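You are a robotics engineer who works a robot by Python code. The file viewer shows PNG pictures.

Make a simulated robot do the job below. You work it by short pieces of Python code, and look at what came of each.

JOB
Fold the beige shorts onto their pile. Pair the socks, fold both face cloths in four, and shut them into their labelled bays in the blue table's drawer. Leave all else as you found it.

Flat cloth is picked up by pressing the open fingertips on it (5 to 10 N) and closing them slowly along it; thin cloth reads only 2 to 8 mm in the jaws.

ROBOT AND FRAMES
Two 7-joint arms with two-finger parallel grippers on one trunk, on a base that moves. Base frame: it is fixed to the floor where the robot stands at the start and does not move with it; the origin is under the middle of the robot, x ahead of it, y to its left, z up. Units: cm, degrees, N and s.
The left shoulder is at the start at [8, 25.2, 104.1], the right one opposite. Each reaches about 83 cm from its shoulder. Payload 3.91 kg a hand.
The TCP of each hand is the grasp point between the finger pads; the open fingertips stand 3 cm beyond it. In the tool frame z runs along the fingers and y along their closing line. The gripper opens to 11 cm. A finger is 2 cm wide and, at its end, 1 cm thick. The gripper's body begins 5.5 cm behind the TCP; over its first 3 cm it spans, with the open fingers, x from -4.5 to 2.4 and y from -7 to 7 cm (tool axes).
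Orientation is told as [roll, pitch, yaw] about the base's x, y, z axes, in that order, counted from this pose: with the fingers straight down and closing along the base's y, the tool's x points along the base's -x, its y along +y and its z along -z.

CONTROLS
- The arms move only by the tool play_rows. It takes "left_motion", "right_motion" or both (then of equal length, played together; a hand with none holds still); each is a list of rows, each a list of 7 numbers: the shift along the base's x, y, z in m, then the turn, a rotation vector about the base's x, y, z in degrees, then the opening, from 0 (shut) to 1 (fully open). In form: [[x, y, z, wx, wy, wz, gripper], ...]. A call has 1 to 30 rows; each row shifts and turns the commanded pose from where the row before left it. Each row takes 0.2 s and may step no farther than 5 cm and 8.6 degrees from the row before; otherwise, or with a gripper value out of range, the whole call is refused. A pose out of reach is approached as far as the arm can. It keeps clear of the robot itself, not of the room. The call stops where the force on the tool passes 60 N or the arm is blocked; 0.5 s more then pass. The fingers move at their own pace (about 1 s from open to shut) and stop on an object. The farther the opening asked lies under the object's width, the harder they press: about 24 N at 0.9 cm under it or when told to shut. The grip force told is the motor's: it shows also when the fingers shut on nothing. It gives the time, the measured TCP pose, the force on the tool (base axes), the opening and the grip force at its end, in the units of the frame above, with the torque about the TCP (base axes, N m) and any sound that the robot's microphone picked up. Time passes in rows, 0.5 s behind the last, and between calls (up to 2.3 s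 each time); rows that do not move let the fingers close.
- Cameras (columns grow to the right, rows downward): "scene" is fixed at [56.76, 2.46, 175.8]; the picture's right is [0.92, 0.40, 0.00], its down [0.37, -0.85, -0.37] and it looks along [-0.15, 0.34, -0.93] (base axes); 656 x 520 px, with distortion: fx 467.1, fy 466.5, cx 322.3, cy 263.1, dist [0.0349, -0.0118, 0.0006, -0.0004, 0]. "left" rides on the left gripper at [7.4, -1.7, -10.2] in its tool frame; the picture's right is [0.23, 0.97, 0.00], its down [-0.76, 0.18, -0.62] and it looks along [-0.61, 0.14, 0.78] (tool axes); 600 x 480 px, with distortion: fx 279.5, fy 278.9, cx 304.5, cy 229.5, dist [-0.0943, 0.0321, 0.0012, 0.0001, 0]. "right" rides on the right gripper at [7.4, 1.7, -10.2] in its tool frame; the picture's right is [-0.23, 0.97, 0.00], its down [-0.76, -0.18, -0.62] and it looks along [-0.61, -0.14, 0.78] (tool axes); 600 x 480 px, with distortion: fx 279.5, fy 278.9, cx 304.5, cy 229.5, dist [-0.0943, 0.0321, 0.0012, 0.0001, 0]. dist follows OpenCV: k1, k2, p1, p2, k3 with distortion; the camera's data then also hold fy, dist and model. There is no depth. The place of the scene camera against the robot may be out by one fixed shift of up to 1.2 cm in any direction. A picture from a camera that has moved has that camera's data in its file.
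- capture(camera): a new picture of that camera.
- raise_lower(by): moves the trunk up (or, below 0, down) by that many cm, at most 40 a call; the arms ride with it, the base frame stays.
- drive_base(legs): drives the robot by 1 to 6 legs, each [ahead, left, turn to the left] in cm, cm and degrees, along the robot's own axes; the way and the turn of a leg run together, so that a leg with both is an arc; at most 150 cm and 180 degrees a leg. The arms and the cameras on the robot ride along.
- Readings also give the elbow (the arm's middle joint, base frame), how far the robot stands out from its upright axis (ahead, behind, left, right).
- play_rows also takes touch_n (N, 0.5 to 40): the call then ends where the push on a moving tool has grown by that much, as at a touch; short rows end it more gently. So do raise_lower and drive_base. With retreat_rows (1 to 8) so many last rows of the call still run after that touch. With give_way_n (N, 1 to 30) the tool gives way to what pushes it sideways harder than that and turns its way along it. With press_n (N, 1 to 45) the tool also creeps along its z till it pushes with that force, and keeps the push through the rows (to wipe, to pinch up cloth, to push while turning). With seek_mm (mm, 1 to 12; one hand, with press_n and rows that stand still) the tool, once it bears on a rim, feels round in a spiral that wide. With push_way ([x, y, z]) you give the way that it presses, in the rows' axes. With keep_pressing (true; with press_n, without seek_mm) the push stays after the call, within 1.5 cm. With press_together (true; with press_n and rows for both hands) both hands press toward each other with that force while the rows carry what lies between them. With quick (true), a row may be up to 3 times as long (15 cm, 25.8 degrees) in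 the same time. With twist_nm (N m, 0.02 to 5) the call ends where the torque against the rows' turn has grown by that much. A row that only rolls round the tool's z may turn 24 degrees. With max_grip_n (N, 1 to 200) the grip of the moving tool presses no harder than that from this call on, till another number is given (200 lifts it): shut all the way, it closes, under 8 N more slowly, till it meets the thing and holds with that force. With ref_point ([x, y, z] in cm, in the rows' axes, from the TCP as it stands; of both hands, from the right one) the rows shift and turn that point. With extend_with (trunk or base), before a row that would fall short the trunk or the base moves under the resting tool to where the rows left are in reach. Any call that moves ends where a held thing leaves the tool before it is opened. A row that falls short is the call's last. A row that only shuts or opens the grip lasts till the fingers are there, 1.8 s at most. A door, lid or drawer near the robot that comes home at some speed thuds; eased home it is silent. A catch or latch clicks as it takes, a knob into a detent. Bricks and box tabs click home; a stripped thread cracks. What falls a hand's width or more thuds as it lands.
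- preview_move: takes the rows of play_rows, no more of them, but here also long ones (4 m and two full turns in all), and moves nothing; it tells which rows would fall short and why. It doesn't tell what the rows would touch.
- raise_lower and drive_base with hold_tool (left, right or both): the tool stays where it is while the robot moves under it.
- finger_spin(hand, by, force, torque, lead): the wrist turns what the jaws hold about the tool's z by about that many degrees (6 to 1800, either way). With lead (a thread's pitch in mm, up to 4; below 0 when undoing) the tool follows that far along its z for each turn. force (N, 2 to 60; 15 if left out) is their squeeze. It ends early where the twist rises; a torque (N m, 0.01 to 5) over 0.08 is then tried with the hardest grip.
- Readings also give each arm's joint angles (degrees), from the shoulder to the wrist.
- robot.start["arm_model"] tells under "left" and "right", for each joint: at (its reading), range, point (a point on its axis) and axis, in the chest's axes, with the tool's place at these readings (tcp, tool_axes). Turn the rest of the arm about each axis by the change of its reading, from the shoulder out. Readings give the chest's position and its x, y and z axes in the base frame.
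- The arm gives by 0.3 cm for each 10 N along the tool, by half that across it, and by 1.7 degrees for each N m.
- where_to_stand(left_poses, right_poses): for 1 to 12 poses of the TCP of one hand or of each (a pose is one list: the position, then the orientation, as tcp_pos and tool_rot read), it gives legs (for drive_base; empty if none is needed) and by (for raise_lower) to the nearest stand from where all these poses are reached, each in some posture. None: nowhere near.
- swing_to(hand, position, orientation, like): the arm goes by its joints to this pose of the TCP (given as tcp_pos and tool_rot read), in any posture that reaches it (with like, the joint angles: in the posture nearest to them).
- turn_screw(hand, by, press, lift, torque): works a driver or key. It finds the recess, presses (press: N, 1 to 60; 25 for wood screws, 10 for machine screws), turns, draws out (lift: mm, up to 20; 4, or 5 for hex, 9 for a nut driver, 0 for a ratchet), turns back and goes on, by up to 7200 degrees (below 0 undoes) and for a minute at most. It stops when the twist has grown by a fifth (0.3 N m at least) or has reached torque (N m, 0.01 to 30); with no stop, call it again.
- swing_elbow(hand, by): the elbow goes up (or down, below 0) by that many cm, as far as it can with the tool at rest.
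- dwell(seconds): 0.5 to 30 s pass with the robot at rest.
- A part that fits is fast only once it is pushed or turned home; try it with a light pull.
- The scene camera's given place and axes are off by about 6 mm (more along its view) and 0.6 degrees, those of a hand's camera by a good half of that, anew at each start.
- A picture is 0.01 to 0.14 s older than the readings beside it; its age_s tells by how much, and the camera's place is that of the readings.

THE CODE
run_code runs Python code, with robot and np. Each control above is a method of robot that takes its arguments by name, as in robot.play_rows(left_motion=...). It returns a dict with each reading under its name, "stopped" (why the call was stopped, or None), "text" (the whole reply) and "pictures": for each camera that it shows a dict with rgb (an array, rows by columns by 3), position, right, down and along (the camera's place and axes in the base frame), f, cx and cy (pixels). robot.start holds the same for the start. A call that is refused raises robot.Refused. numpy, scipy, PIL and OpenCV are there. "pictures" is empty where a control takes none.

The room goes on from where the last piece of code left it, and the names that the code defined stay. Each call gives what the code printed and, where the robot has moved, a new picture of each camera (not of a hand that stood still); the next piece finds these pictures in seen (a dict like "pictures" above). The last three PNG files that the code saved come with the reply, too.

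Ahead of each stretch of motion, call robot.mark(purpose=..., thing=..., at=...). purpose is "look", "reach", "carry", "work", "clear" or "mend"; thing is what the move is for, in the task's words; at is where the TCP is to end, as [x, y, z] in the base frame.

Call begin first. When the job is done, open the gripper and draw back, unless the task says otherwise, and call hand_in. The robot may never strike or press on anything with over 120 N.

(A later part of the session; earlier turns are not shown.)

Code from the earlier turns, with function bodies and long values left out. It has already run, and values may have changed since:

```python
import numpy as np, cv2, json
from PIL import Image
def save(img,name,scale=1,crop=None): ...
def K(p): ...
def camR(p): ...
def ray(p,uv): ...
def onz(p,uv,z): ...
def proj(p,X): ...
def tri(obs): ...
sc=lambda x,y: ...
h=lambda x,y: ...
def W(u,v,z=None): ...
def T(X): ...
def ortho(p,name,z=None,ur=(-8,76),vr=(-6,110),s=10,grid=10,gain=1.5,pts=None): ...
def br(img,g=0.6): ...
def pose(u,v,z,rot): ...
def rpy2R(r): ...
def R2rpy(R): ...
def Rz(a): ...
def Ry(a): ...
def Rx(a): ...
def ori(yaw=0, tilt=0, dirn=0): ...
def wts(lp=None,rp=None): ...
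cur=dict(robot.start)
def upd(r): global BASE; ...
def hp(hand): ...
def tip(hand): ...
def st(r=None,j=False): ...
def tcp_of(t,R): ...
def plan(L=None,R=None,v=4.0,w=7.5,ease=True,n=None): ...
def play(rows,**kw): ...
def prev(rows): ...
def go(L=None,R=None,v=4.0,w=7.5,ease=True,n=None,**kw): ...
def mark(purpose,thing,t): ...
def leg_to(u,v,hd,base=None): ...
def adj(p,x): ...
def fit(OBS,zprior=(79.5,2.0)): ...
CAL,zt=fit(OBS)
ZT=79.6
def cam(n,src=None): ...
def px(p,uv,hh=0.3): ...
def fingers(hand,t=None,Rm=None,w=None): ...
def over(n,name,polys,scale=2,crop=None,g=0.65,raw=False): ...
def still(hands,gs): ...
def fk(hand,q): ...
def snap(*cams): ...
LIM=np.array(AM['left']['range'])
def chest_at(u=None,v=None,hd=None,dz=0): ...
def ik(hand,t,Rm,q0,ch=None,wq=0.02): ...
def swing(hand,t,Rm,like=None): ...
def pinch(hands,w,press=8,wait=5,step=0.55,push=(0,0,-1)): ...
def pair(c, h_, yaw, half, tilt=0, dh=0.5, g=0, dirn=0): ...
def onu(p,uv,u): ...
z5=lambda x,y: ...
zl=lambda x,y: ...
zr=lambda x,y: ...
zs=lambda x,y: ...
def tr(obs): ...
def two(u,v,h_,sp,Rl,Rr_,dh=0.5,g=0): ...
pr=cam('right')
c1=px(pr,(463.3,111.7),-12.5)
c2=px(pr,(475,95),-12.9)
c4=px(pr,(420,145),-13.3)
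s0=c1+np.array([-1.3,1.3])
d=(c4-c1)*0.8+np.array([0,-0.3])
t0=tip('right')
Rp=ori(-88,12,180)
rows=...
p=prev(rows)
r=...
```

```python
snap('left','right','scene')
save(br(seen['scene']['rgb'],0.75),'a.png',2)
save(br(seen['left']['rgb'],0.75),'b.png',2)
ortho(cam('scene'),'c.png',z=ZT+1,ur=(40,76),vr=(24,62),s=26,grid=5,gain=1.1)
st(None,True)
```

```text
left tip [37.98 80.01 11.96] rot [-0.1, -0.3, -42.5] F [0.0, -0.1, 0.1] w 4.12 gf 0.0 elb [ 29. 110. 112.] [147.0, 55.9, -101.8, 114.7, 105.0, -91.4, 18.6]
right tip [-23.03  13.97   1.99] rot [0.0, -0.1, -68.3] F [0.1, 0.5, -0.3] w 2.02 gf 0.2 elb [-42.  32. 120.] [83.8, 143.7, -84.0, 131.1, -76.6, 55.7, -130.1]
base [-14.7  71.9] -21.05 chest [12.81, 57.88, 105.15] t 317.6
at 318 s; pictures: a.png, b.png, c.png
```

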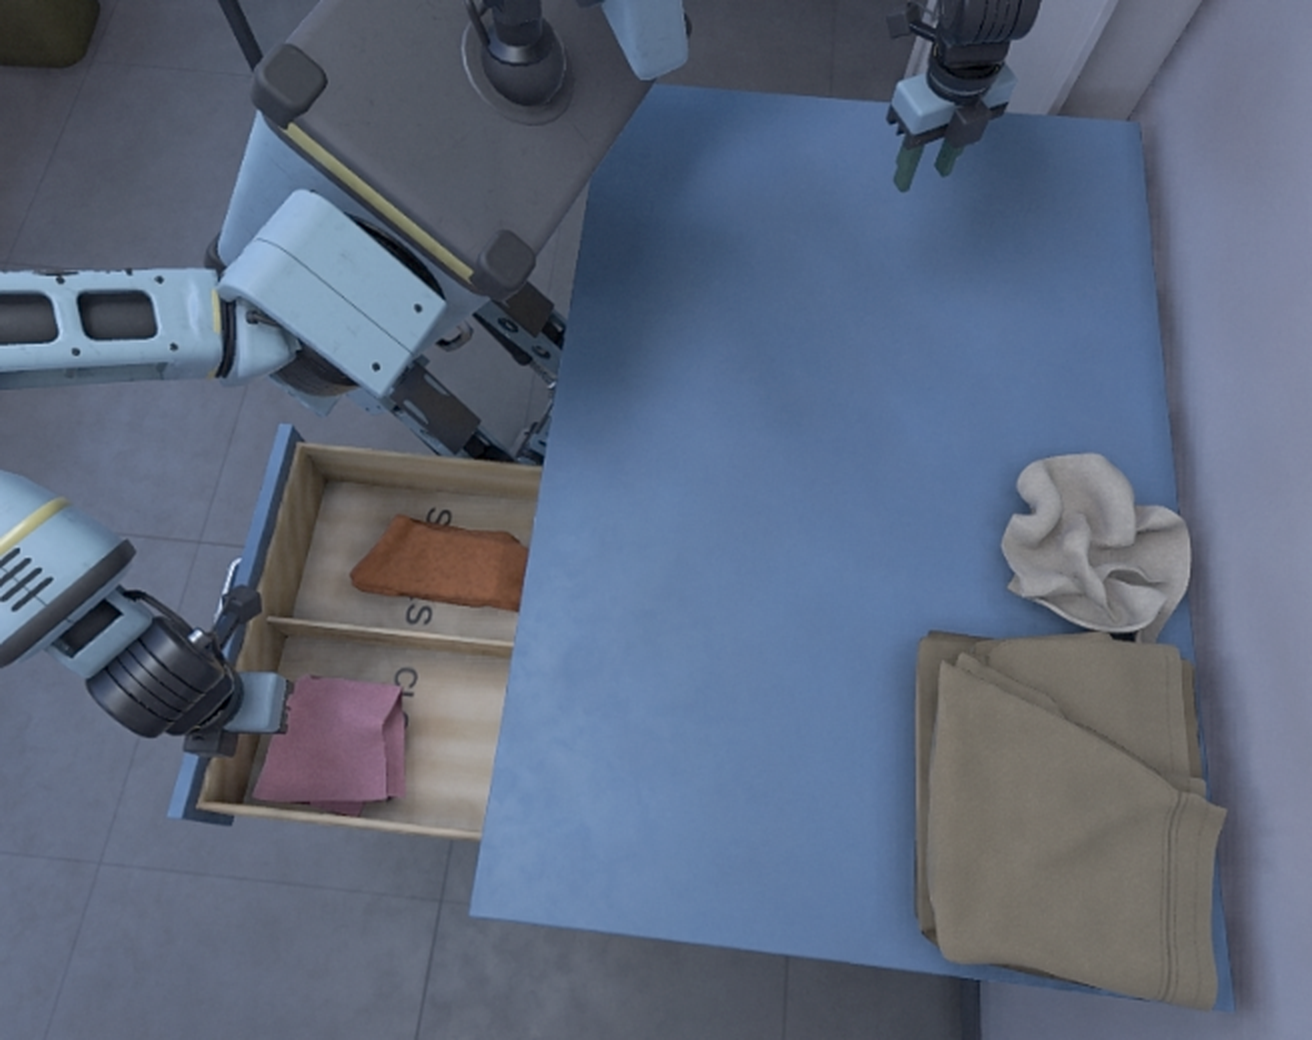

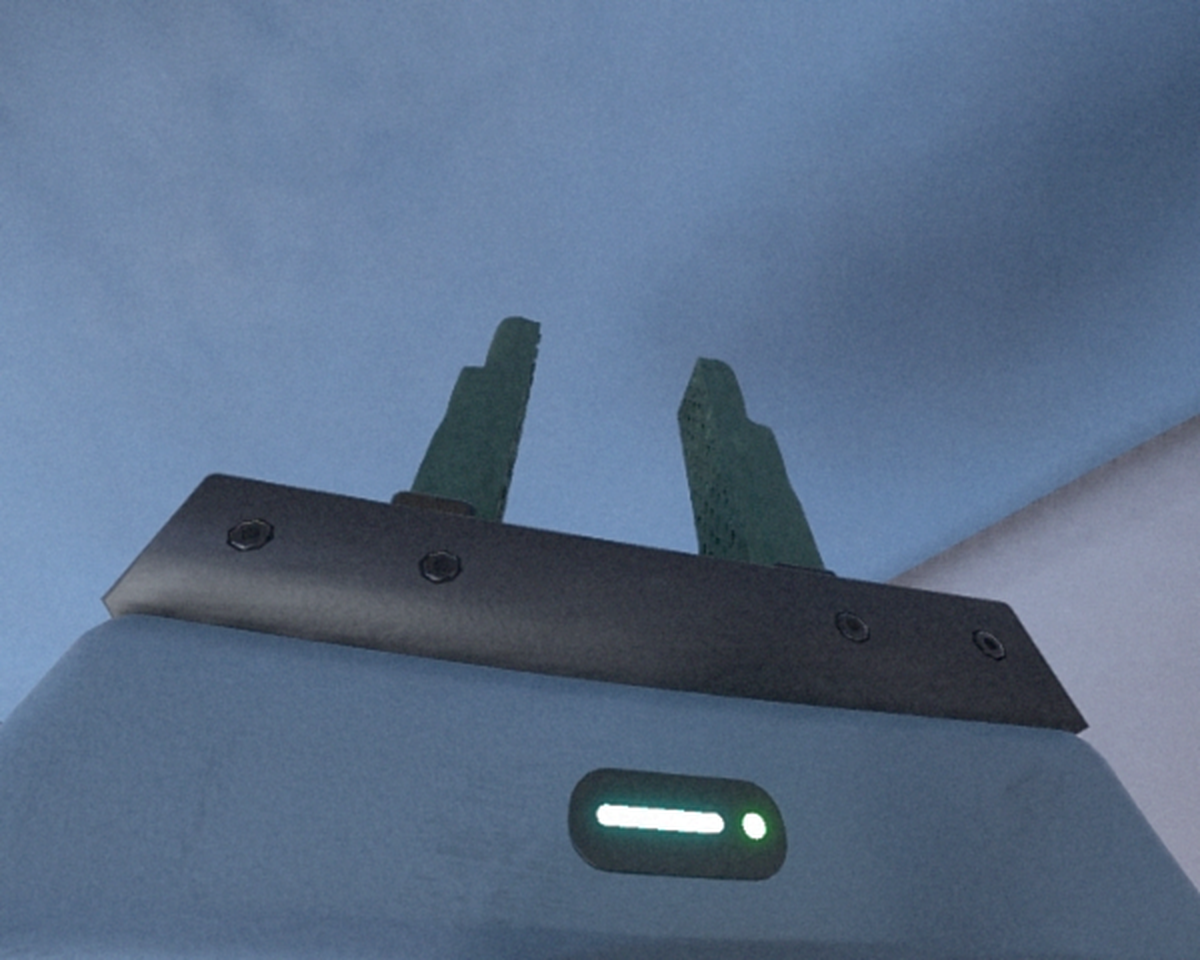

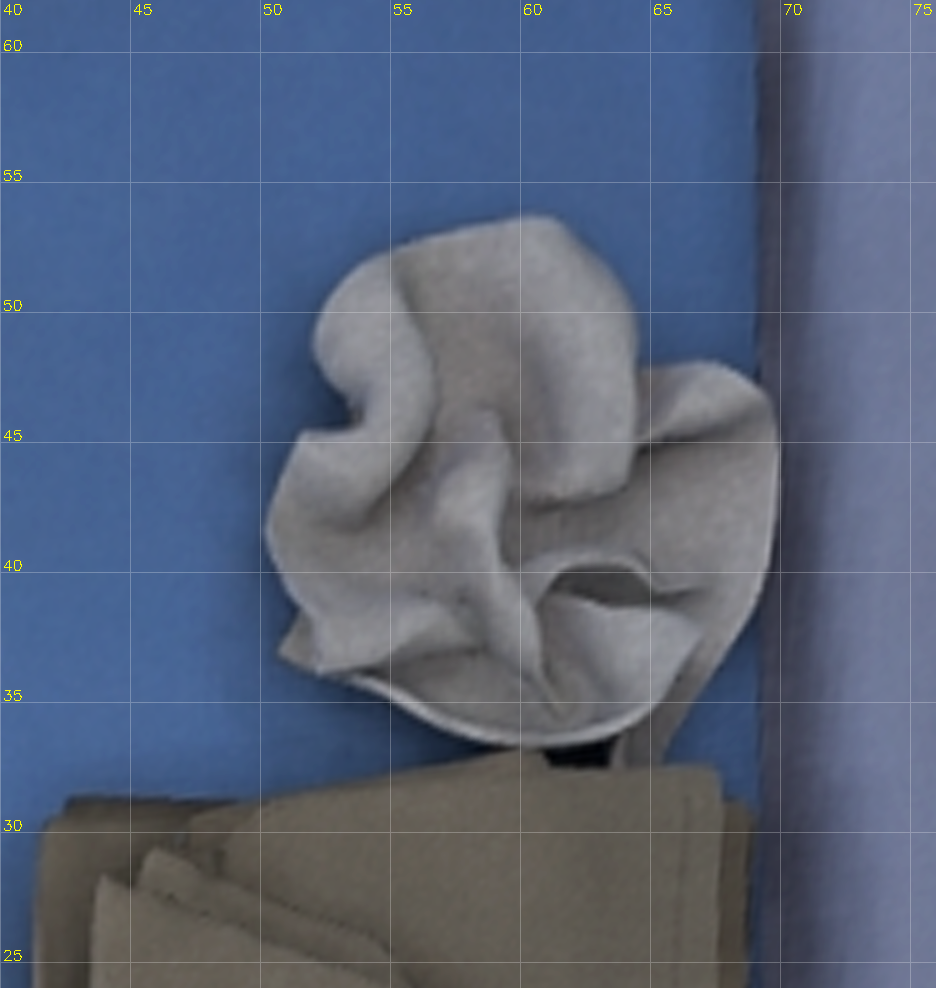

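```python
save(br(seen['right']['rgb'],0.7),'a.png',2)
ortho(cam('scene'),'b.png',z=ZT-13,ur=(-34,4),vr=(2,50),s=22,grid=5,gain=1.3)
ortho(cam('right'),'c.png',z=ZT-12.8,ur=(-32,-4),vr=(3,29),s=34,grid=5,gain=1.5)
```

```text
at 318 s; pictures: a.png, b.png, c.png
```

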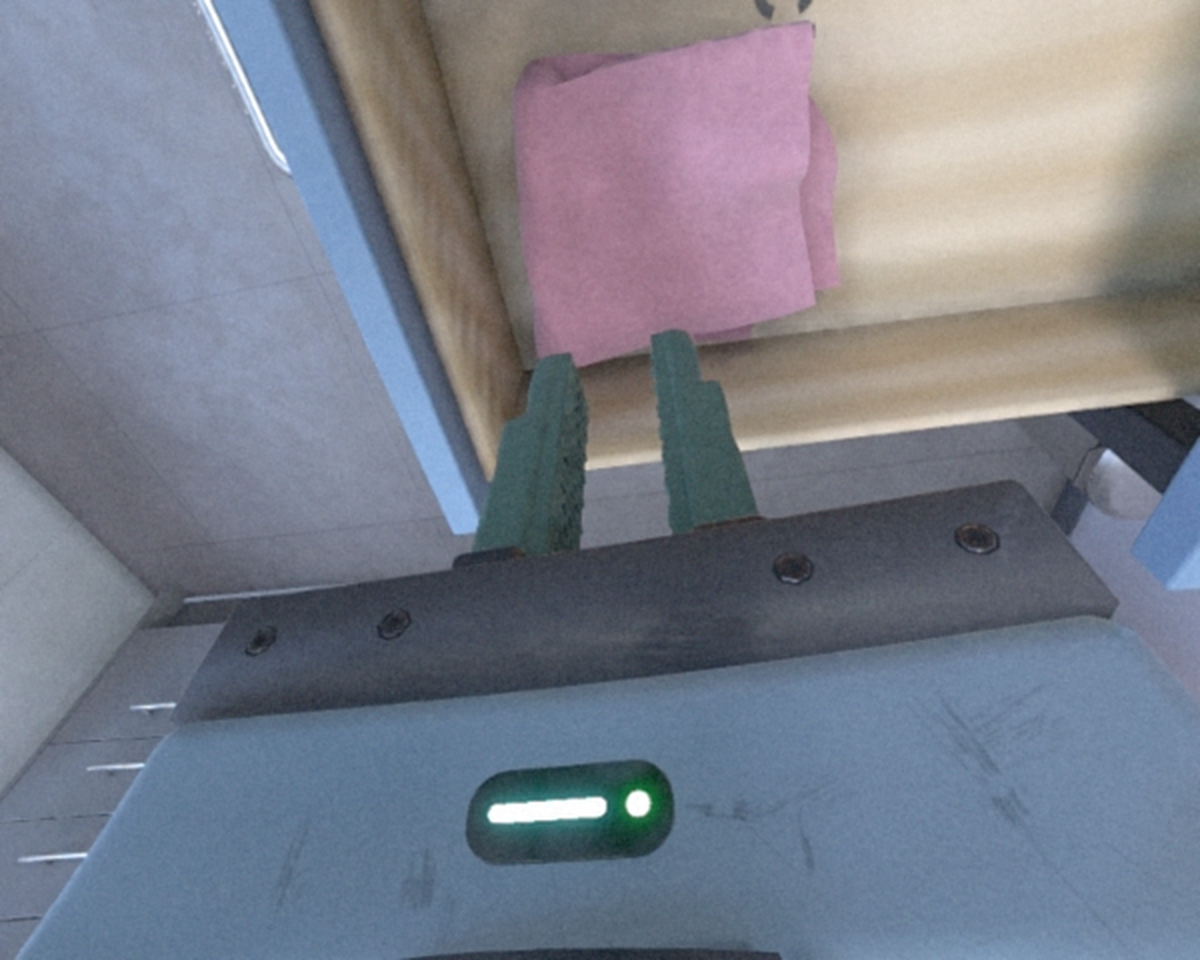

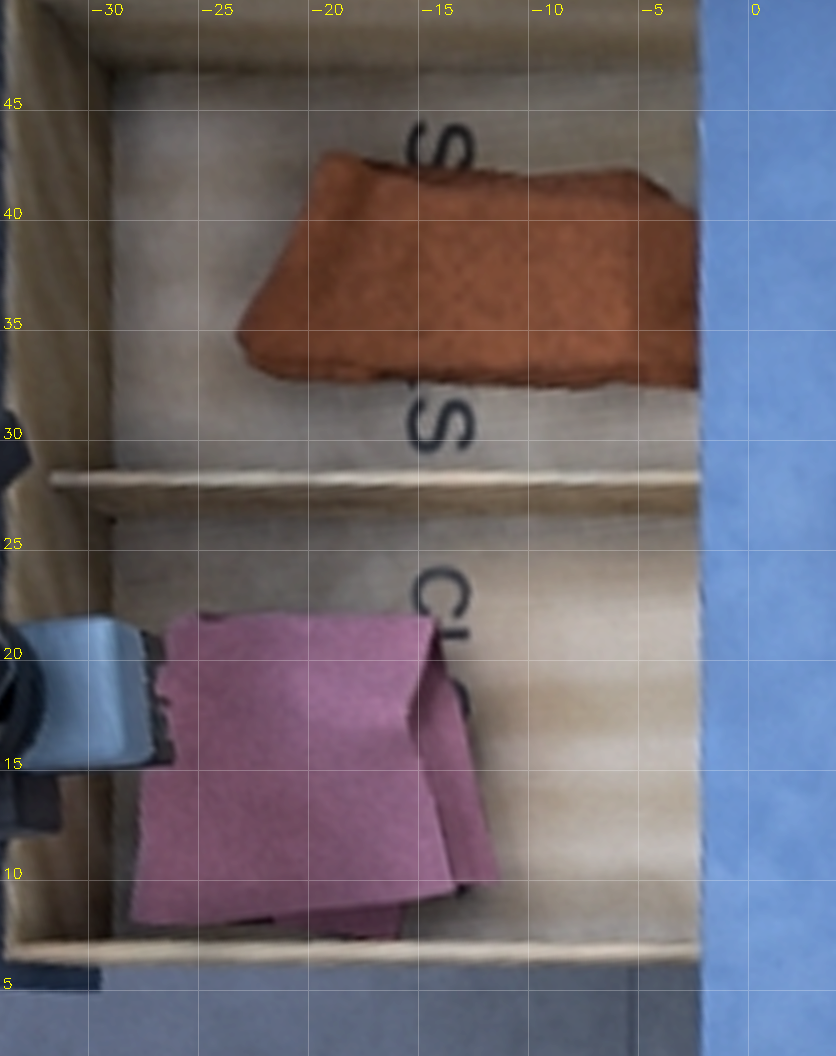

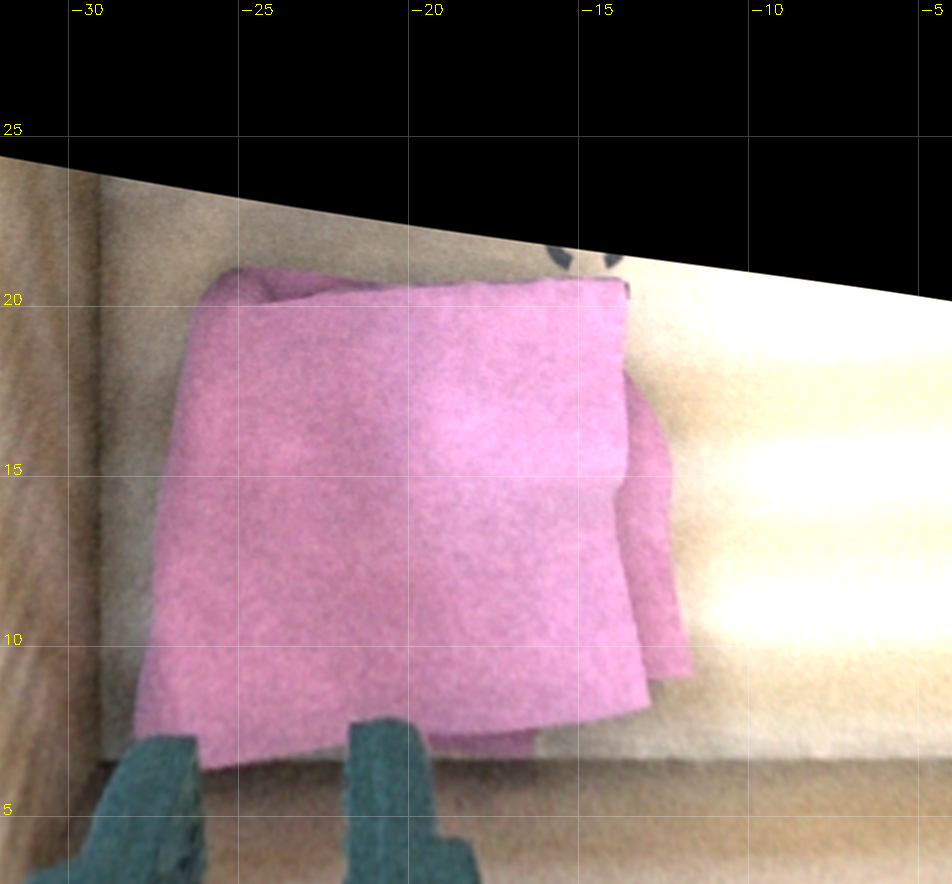

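```python
wp=[((-18,15,11),ori(-87,8,-60),3),((-7,16,14),ori(-88,14,-50),4),((14,26,15),ori(-62,15,-20),4),((30,34,14),ori(-25,14,0),4),((41,38,10),ori(0,12,0),4)]
rows=plan(R=wp,v=4.5)
p=prev(rows)
print(ik('right',(50.5,37,0.8),ori(0,25,0),cur['right_joint angles']))
```

```text
preview 20 rows: every row is in reach
(array([ 120.,   16.,  -91.,   60., -102.,   64., -154.]), 0.0, 0.1, array([ 12.,  28., 102.]), array([ 41.,  37., 100.]))
at 318 s; pictures: scene
```

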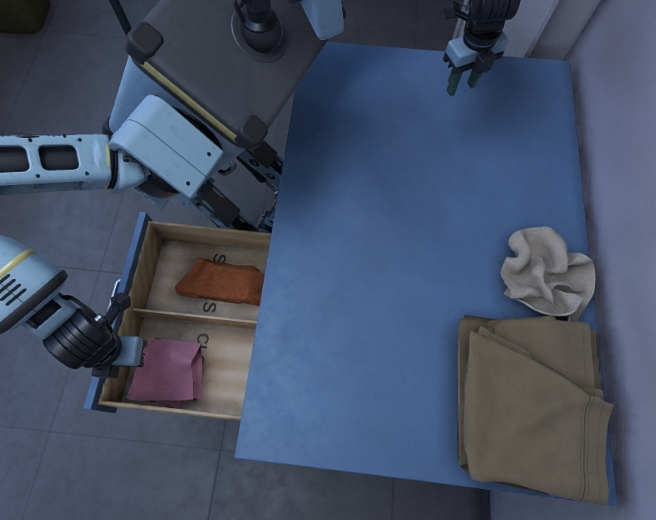

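```python
print(LIM.T)
wp=[((-18,15,11),ori(-87,8,-60),3),((-7,16,14),ori(-88,14,-50),4),((14,26,15),ori(-62,15,-20),4),((30,34,13),ori(-30,16,0),4),((41,38,8),ori(-8,18,0),4)]
rows=plan(R=wp,v=4.5)
p=prev(rows)
if 'every row' in p['text']:
    mark('reach','white face cloth',(50.5,37,1))
    r=play(rows); st(r,True)
    snap('right','scene')
    P9=dict(seen)
    save(br(seen['right']['rgb'],0.8),'a.png',2)
```

```text
[[ -66.  -23. -147.    2. -164. -115. -172.]
 [ 170.  147.  147.  144.  164.  115.  172.]]
preview 19 rows: every row is in reach
left tip [37.99 79.98 11.99] rot [-0.1, -0.3, -42.5] F [0.0, 0.0, 0.2] w 4.12 gf 0.0 elb [ 29. 110. 112.] [147.0, 55.9, -101.7, 114.6, 105.0, -91.5, 18.6]
right tip [41.04 37.97  8.  ] rot [2.5, -17.7, 8.8] F [0.0, 1.3, -0.5] w 4.1 gf 0.1 elb [  8.  23. 101.] [116.4, 25.7, -71.3, 84.2, -108.6, 90.1, -137.7]
base [-14.7  71.9] -21.05 chest [12.8, 57.88, 105.15] t 321.8
at 322 s; pictures: scene, right, a.png
```

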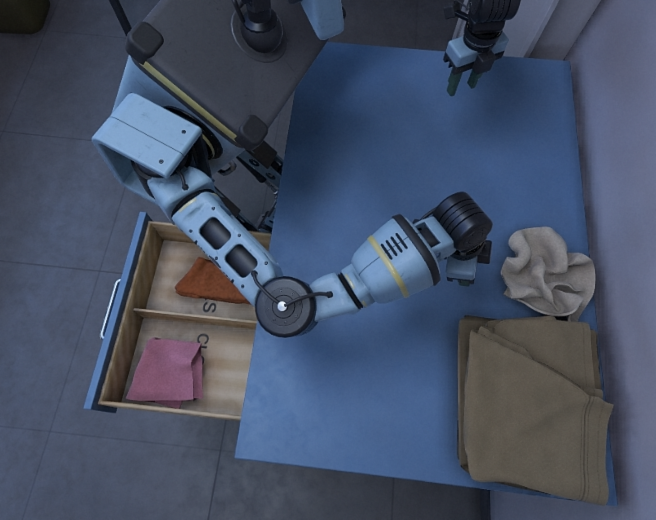

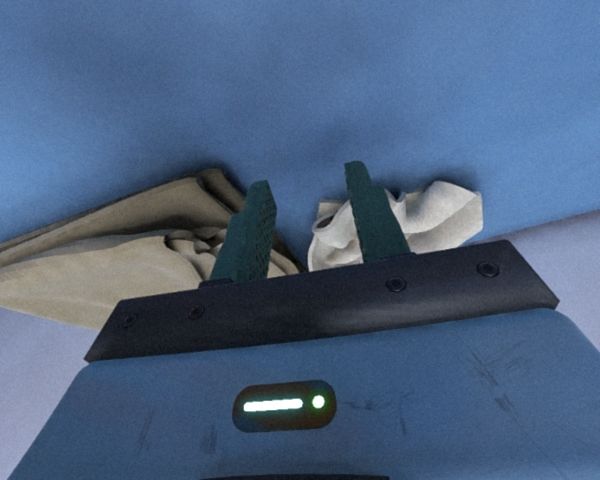

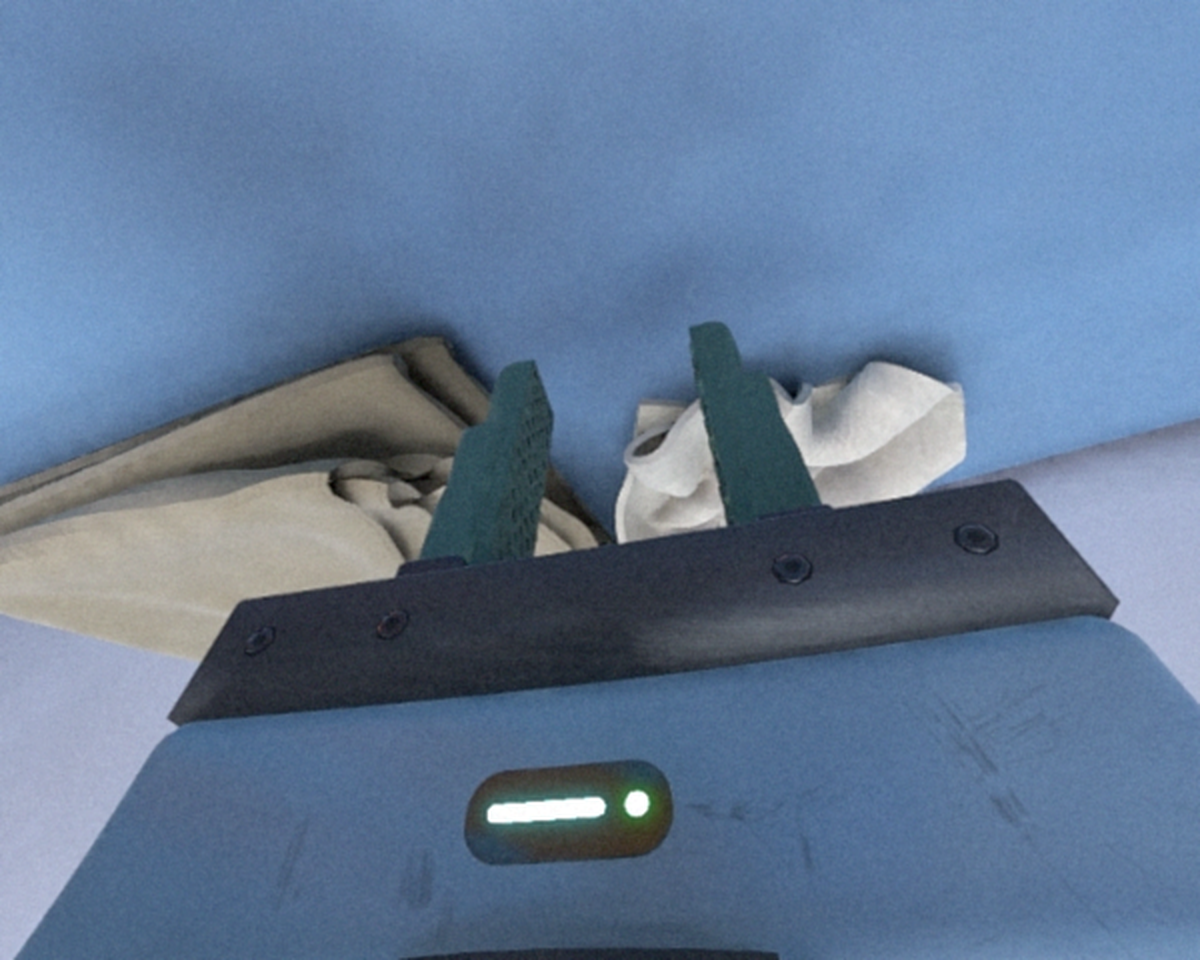

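```python
im=Image.fromarray(br(seen['right']['rgb'],1.0)).crop((280,150,520,290)).resize((1440,840),Image.LANCZOS).rotate(180); im.save('a.png')
pr=cam('right'); ps=cam('scene')
print(px(pr,(319,202),0.3), px(pr,(480,191),0.3), px(pr,(408,193),0.3),px(pr,(422,189),0.3))
save(br(seen['scene']['rgb'],0.8),'b.png',9,(485,215,610,335))
```

```text
[51.6 36.5] [58. 53.] [54.5 45.2] [54.5 46.7]
at 322 s; pictures: a.png, b.png
```

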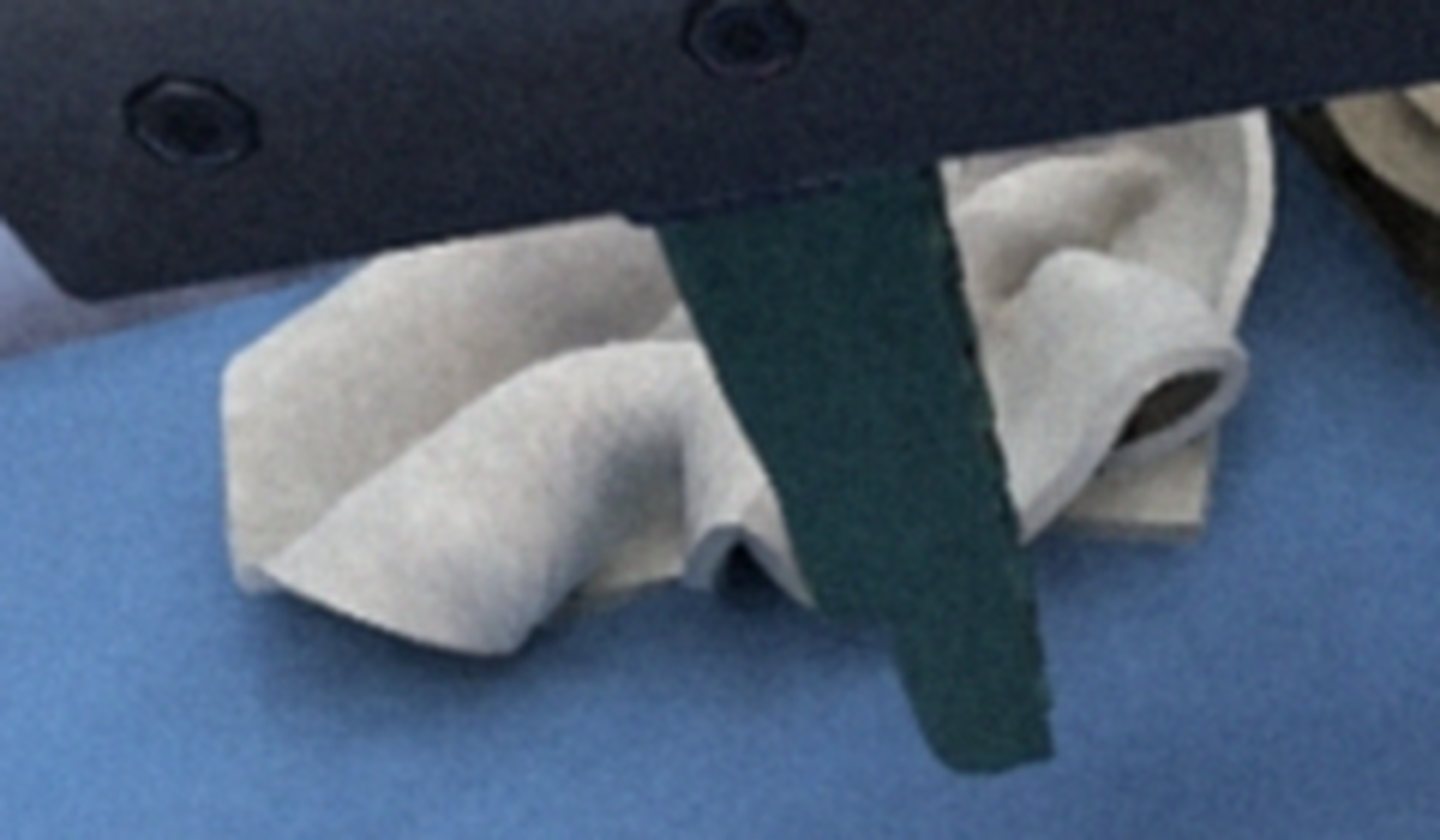

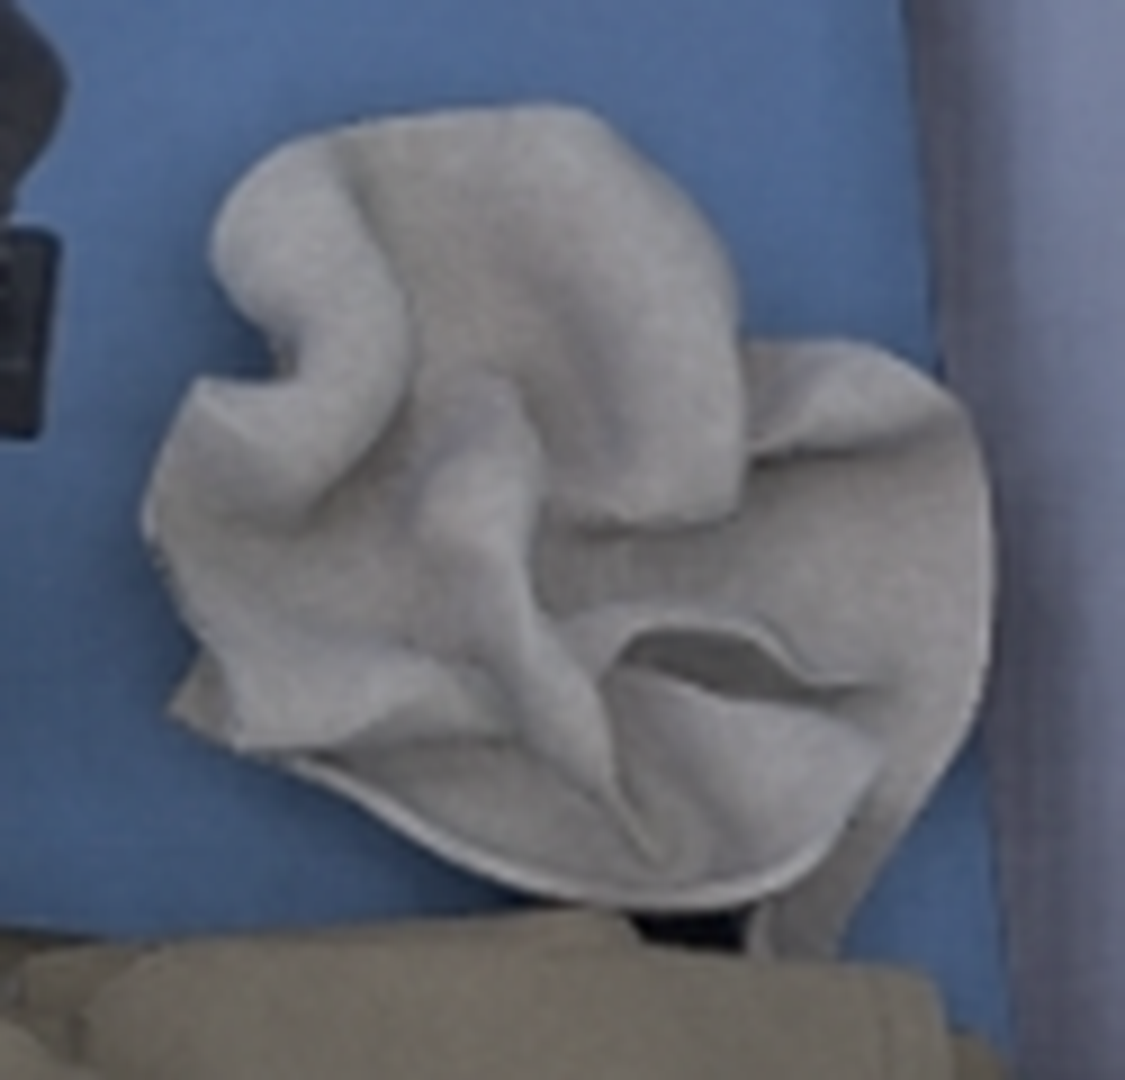

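```python
sA=(485+170/9-0.5,215+712/9-0.5)
print(tr([(pr,(319.3,202)),(ps,sA)]), px(ps,sA,0.4))
# loop tip, small pleat
def rp(x,y): return (520-x/6-0.5,290-y/6-0.5)
def sp(x,y): return (485+x/9-0.5,215+y/9-0.5)
print('loop',tr([(pr,rp(1240,350)),(ps,sp(238,745))]))
print('small pleat',tr([(pr,rp(730,530)),(ps,sp(200,380))]))
print('big',tr([(pr,rp(500,650)),(ps,sp(215,250))]))
for q in [(1203,530),(1070,520),(1215,435),(1030,540)]: print(q,px(pr,rp(*q),0.9))
print(CAL)
for yaw,t_ in [(0,45),(8,45),(15,45)]:
    rows=plan(R=[((48,36.0,5.5),ori(yaw,t_,yaw),3.4),((52.8,36.4,1.6),None,3.4)],v=2.5)
    p=prev(rows); print(ik('right',(52.8,36.4,1.6),ori(yaw,t_,yaw),cur['right_joint angles']))
```

```text
(array([50.6, 36.8,  1.1]), [0.05, 0.05]) [50.9 37.1]
loop (array([51.3, 35.4,  3.6]), [0.09, 0.09])
small pleat (array([50.4, 43.7,  4. ]), [0.3, 0.3])
big (array([51.5, 47.7,  2.4]), [0.43, 0.43])
(1203, 530) [50.7 36.7]
(1070, 520) [52.  38.6]
(1215, 435) [53.  35.7]
(1030, 540) [51.8 39.3]
{'scene': array([-0.21798352,  0.5537565 ,  1.00530536,  0.33302378, -0.07109311,
        0.12539227]), 'left': array([0., 0., 0., 0., 0., 0.]), 'right': array([0., 0., 0., 0., 0., 0.])}
preview 8 rows: every row is in reach
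(array([ 107.,   23.,  -75.,   73., -130.,   54., -146.]), 0.0, 0.0, array([ 9., 25., 96.]), array([37., 36., 97.]))
preview 9 rows: every row is in reach
(array([ 107.,   24.,  -73.,   71., -122.,   51., -159.]), 0.0, 0.0, array([ 8., 24., 96.]), array([37., 34., 97.]))
preview 9 rows: every row is in reach
(array([ 114.,   25.,  -86.,   69., -106.,   42., -169.]), 0.0, 0.2, array([ 8., 24., 99.]), array([38., 32., 97.]))
at 322 s; pictures: scene
```

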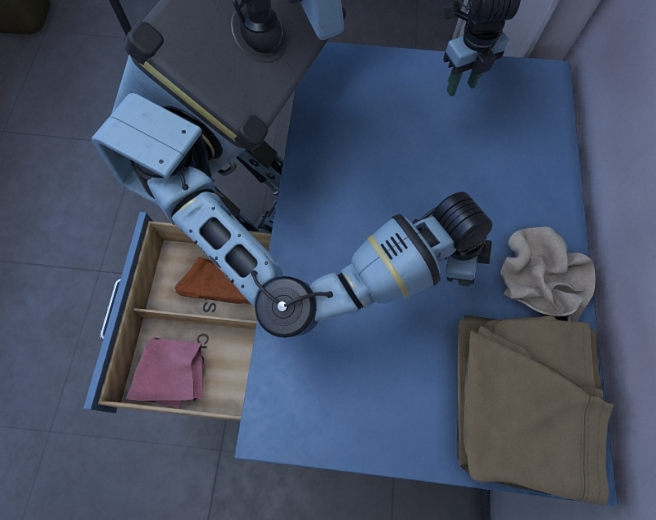

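```python
Ra=ori(3,42,3)
rows=plan(R=[((46.5,36.9,3.4),Ra,3.4),((49.3,36.7,2.25),Ra,3.4),((53.0,36.7,2.1),Ra,3.4)],v=[2.5,1.6,1.2])
p=prev(rows)
if 'every row' in p['text']:
    mark('reach','white face cloth corner',(53,36.7,1.7))
    r=play(rows); st(r,True)
    snap('right','scene')
    im=Image.fromarray(br(seen['right']['rgb'],1.0)).crop((180,90,460,300)).resize((1260,945),Image.LANCZOS).rotate(180); im.save('a.png')
    save(br(seen['scene']['rgb'],0.8),'b.png',7,(455,215,610,335))
```

```text
preview 11 rows: every row is in reach
left tip [38.   79.99 11.97] rot [-0.1, -0.3, -42.5] F [0.1, 0.0, 0.2] w 4.12 gf 0.0 elb [ 29. 110. 112.] [147.0, 55.9, -101.7, 114.6, 105.0, -91.5, 18.6]
right tip [53.02 36.72  2.07] rot [-0.1, -42.0, 20.6] F [-0.8, 1.1, -0.6] w 3.5 gf 0.0 elb [ 9. 26. 96.] [108.2, 21.1, -73.8, 69.8, -124.6, 56.1, -153.4]
base [-14.7  71.9] -21.05 chest [12.81, 57.9, 105.15] t 324.4
at 324 s; pictures: scene, right, a.png, b.png
```

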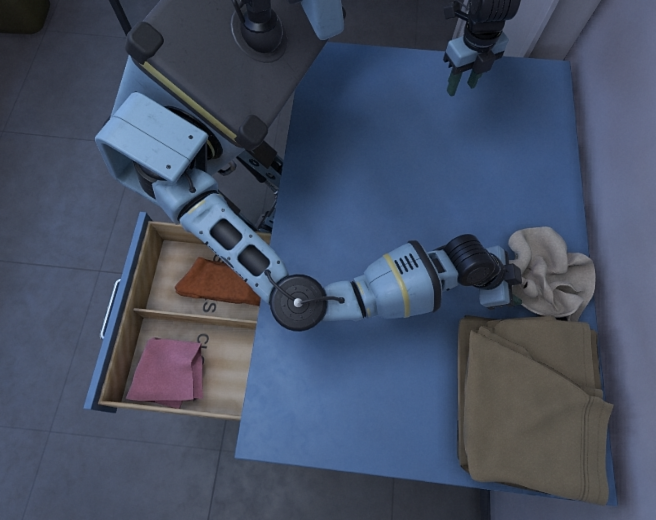

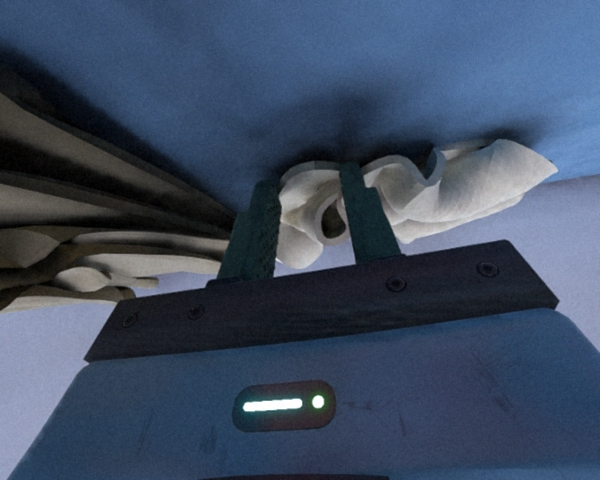

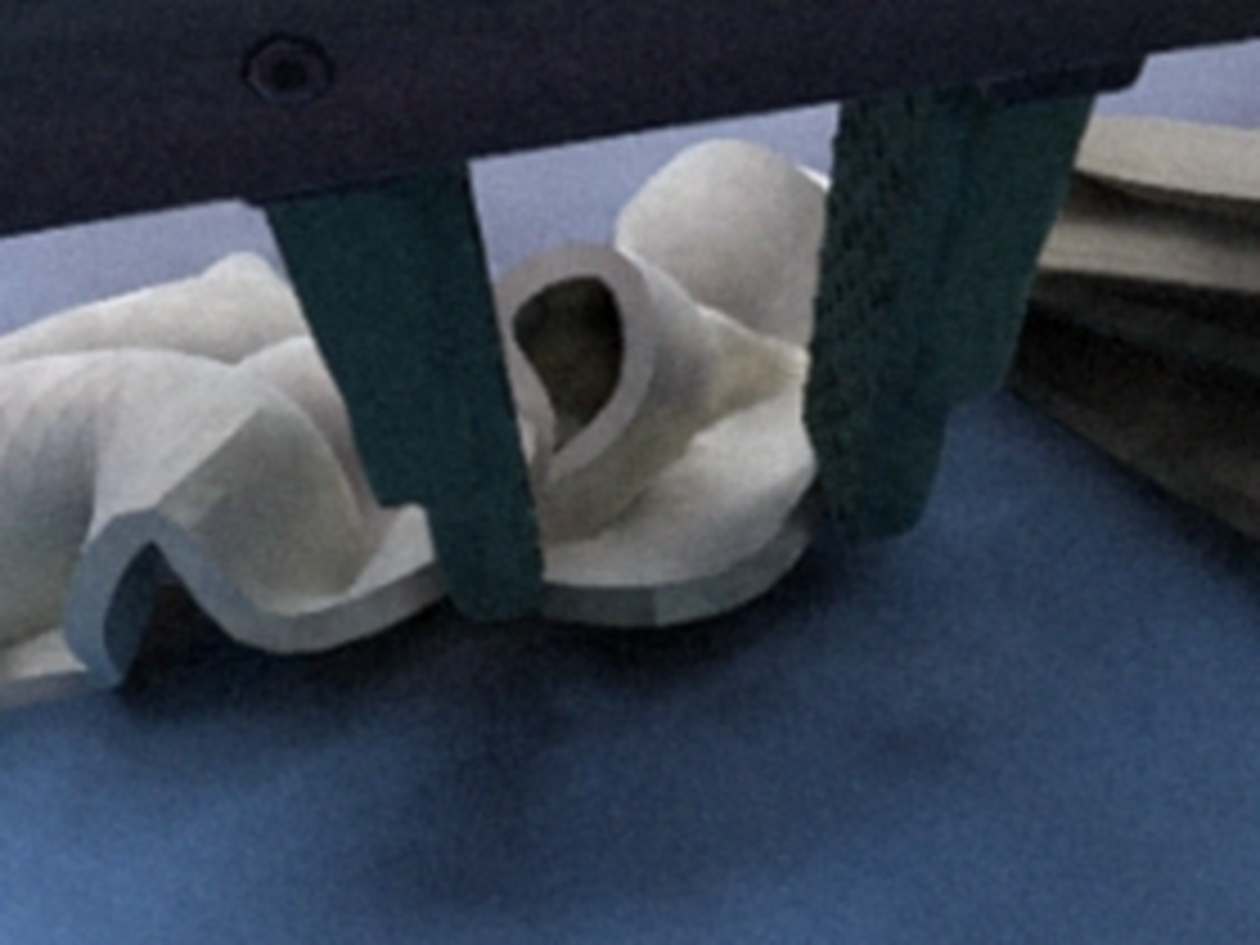

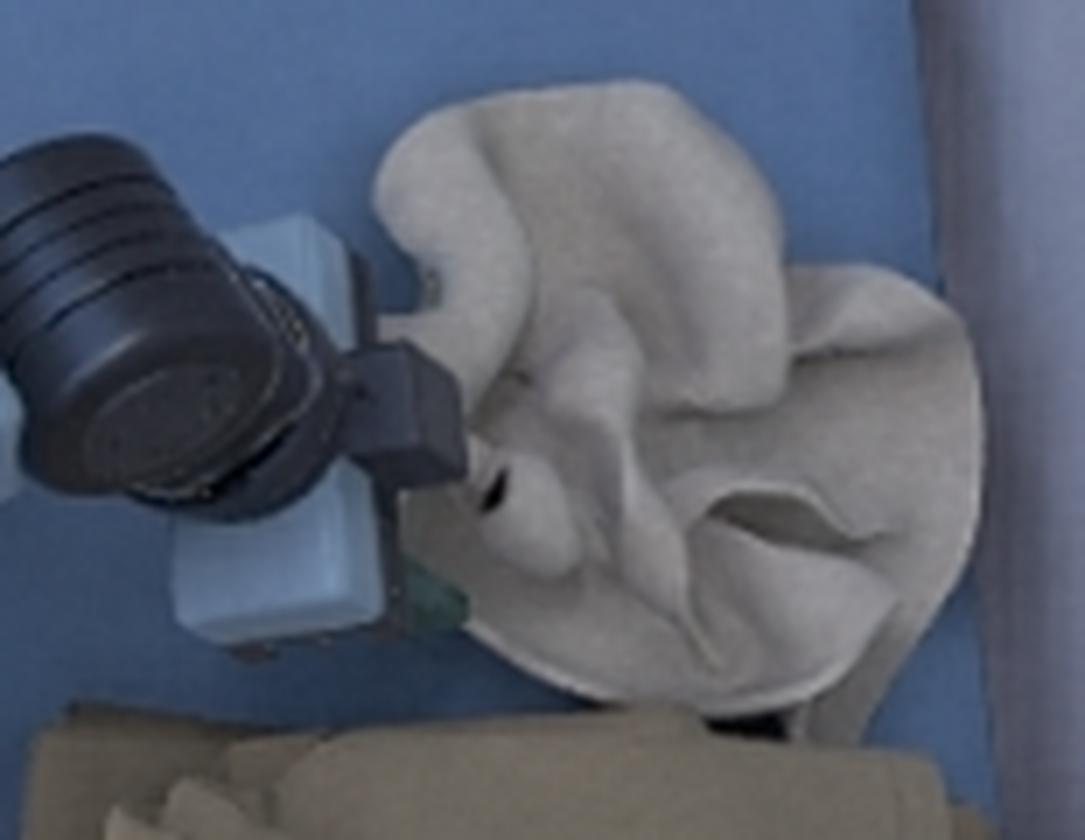

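```python
r=pinch(['right'],3.4,press=6,wait=3,step=0.6)
snap('right','scene')
im=Image.fromarray(br(seen['right']['rgb'],0.9)).crop((180,90,460,300)).resize((1260,945),Image.LANCZOS).rotate(180); im.save('a.png')
```

```text
pressed [('right', array([52.97, 36.72,  1.29]), [-0.7, 1.2, 0.2])]
left tip [37.95 80.05 12.03] rot [-0.1, -0.3, -42.5] F [0.0, 0.0, 0.2] w 4.12 gf 0.1 elb [ 29. 110. 112.] 
right tip [52.92 36.74  1.27] rot [0.1, -42.1, 20.5] F [-3.3, 0.1, 5.9] w 0.7 gf 3.1 elb [ 9. 26. 96.] 
base [-14.7  71.9] -21.05 chest [12.71, 57.9, 105.14] t 333.3
at 333 s; pictures: scene, right, a.png
```

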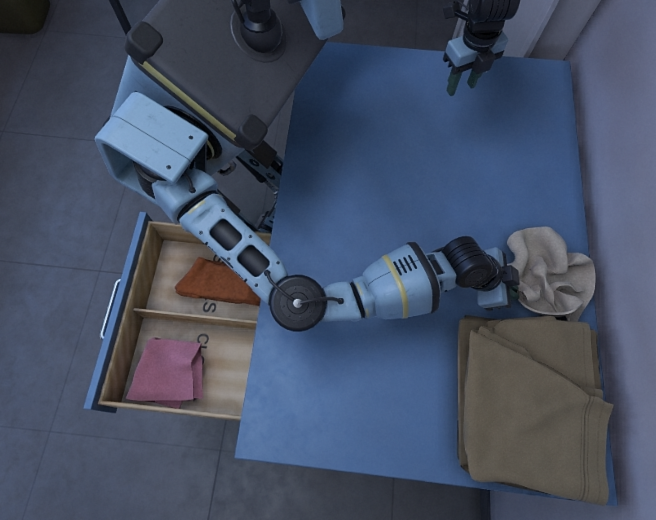

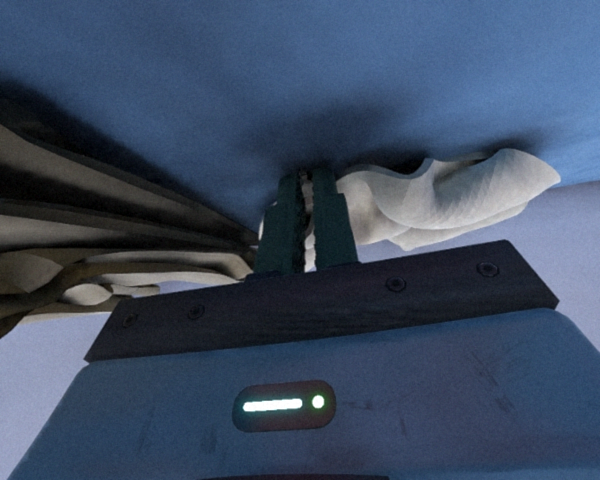

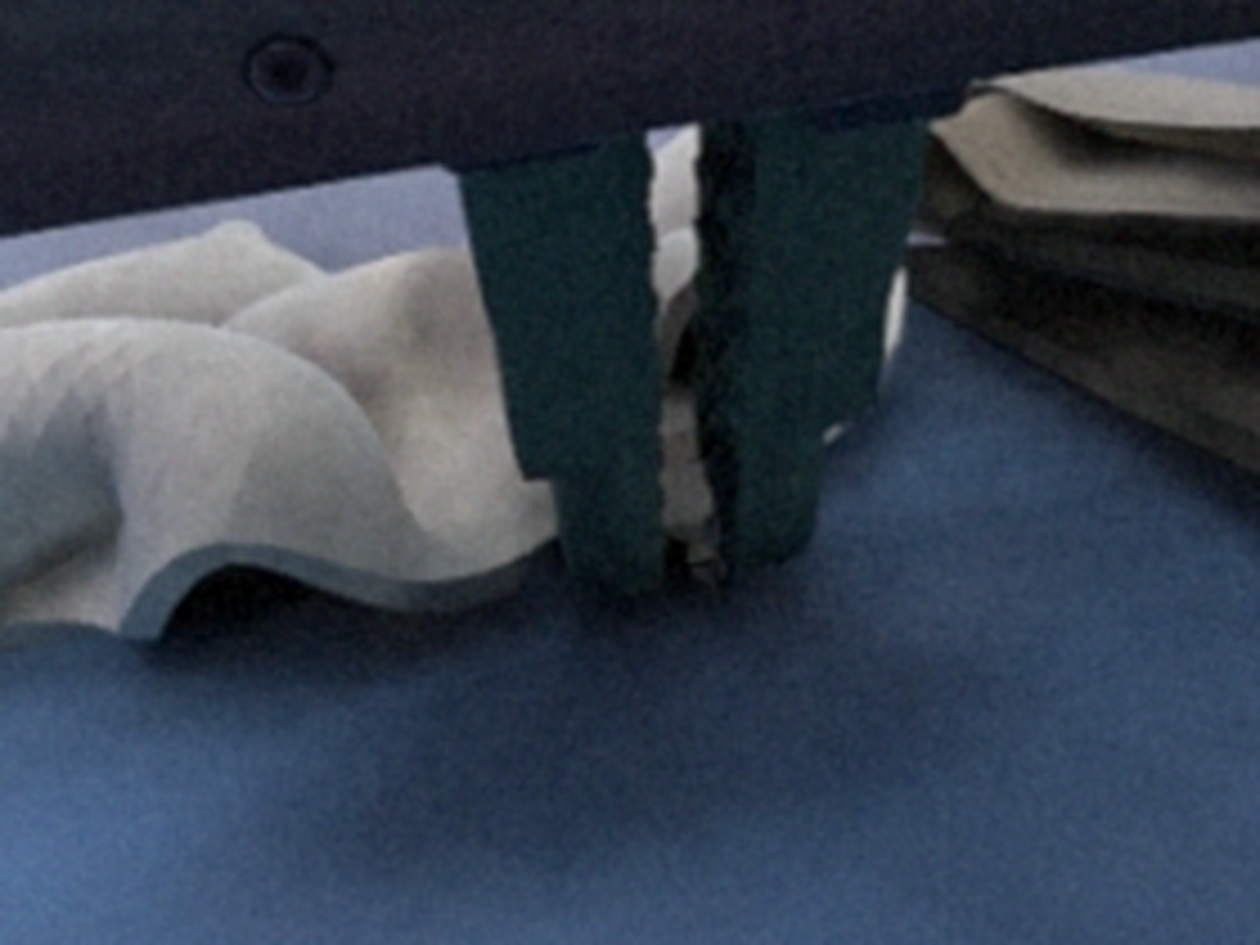

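```python
mark('carry','white face cloth',(36,56,38))
rows=plan(R=[((52.4,37.2,3.5),None,0),((49,41,9),ori(0,45,0),0)],v=[1.2,2.2])
rows['right']=[[0,0,0.001,0,0,0,0]]+rows['right']
r=play(rows); st(r,True)
snap('right','scene')
im=Image.fromarray(br(seen['right']['rgb'],0.9)).resize((1200,960),Image.LANCZOS).rotate(180); im.save('a.png')
```

```text
left tip [38.   80.01 11.97] rot [-0.1, -0.3, -42.5] F [0.0, 0.0, 0.2] w 4.12 gf 0.2 elb [ 29. 110. 112.] [147.0, 55.9, -101.7, 114.6, 105.1, -91.5, 18.6]
right tip [48.99 40.92  8.73] rot [0.2, -45.0, 17.3] F [-0.6, 1.6, -1.3] w 0.4 gf 23.8 elb [ 8. 24. 98.] [111.7, 24.7, -73.1, 88.2, -130.8, 66.7, -136.8]
base [-14.7  71.9] -21.05 chest [12.81, 57.89, 105.15] t 335.3
at 335 s; pictures: scene, right, a.png
```

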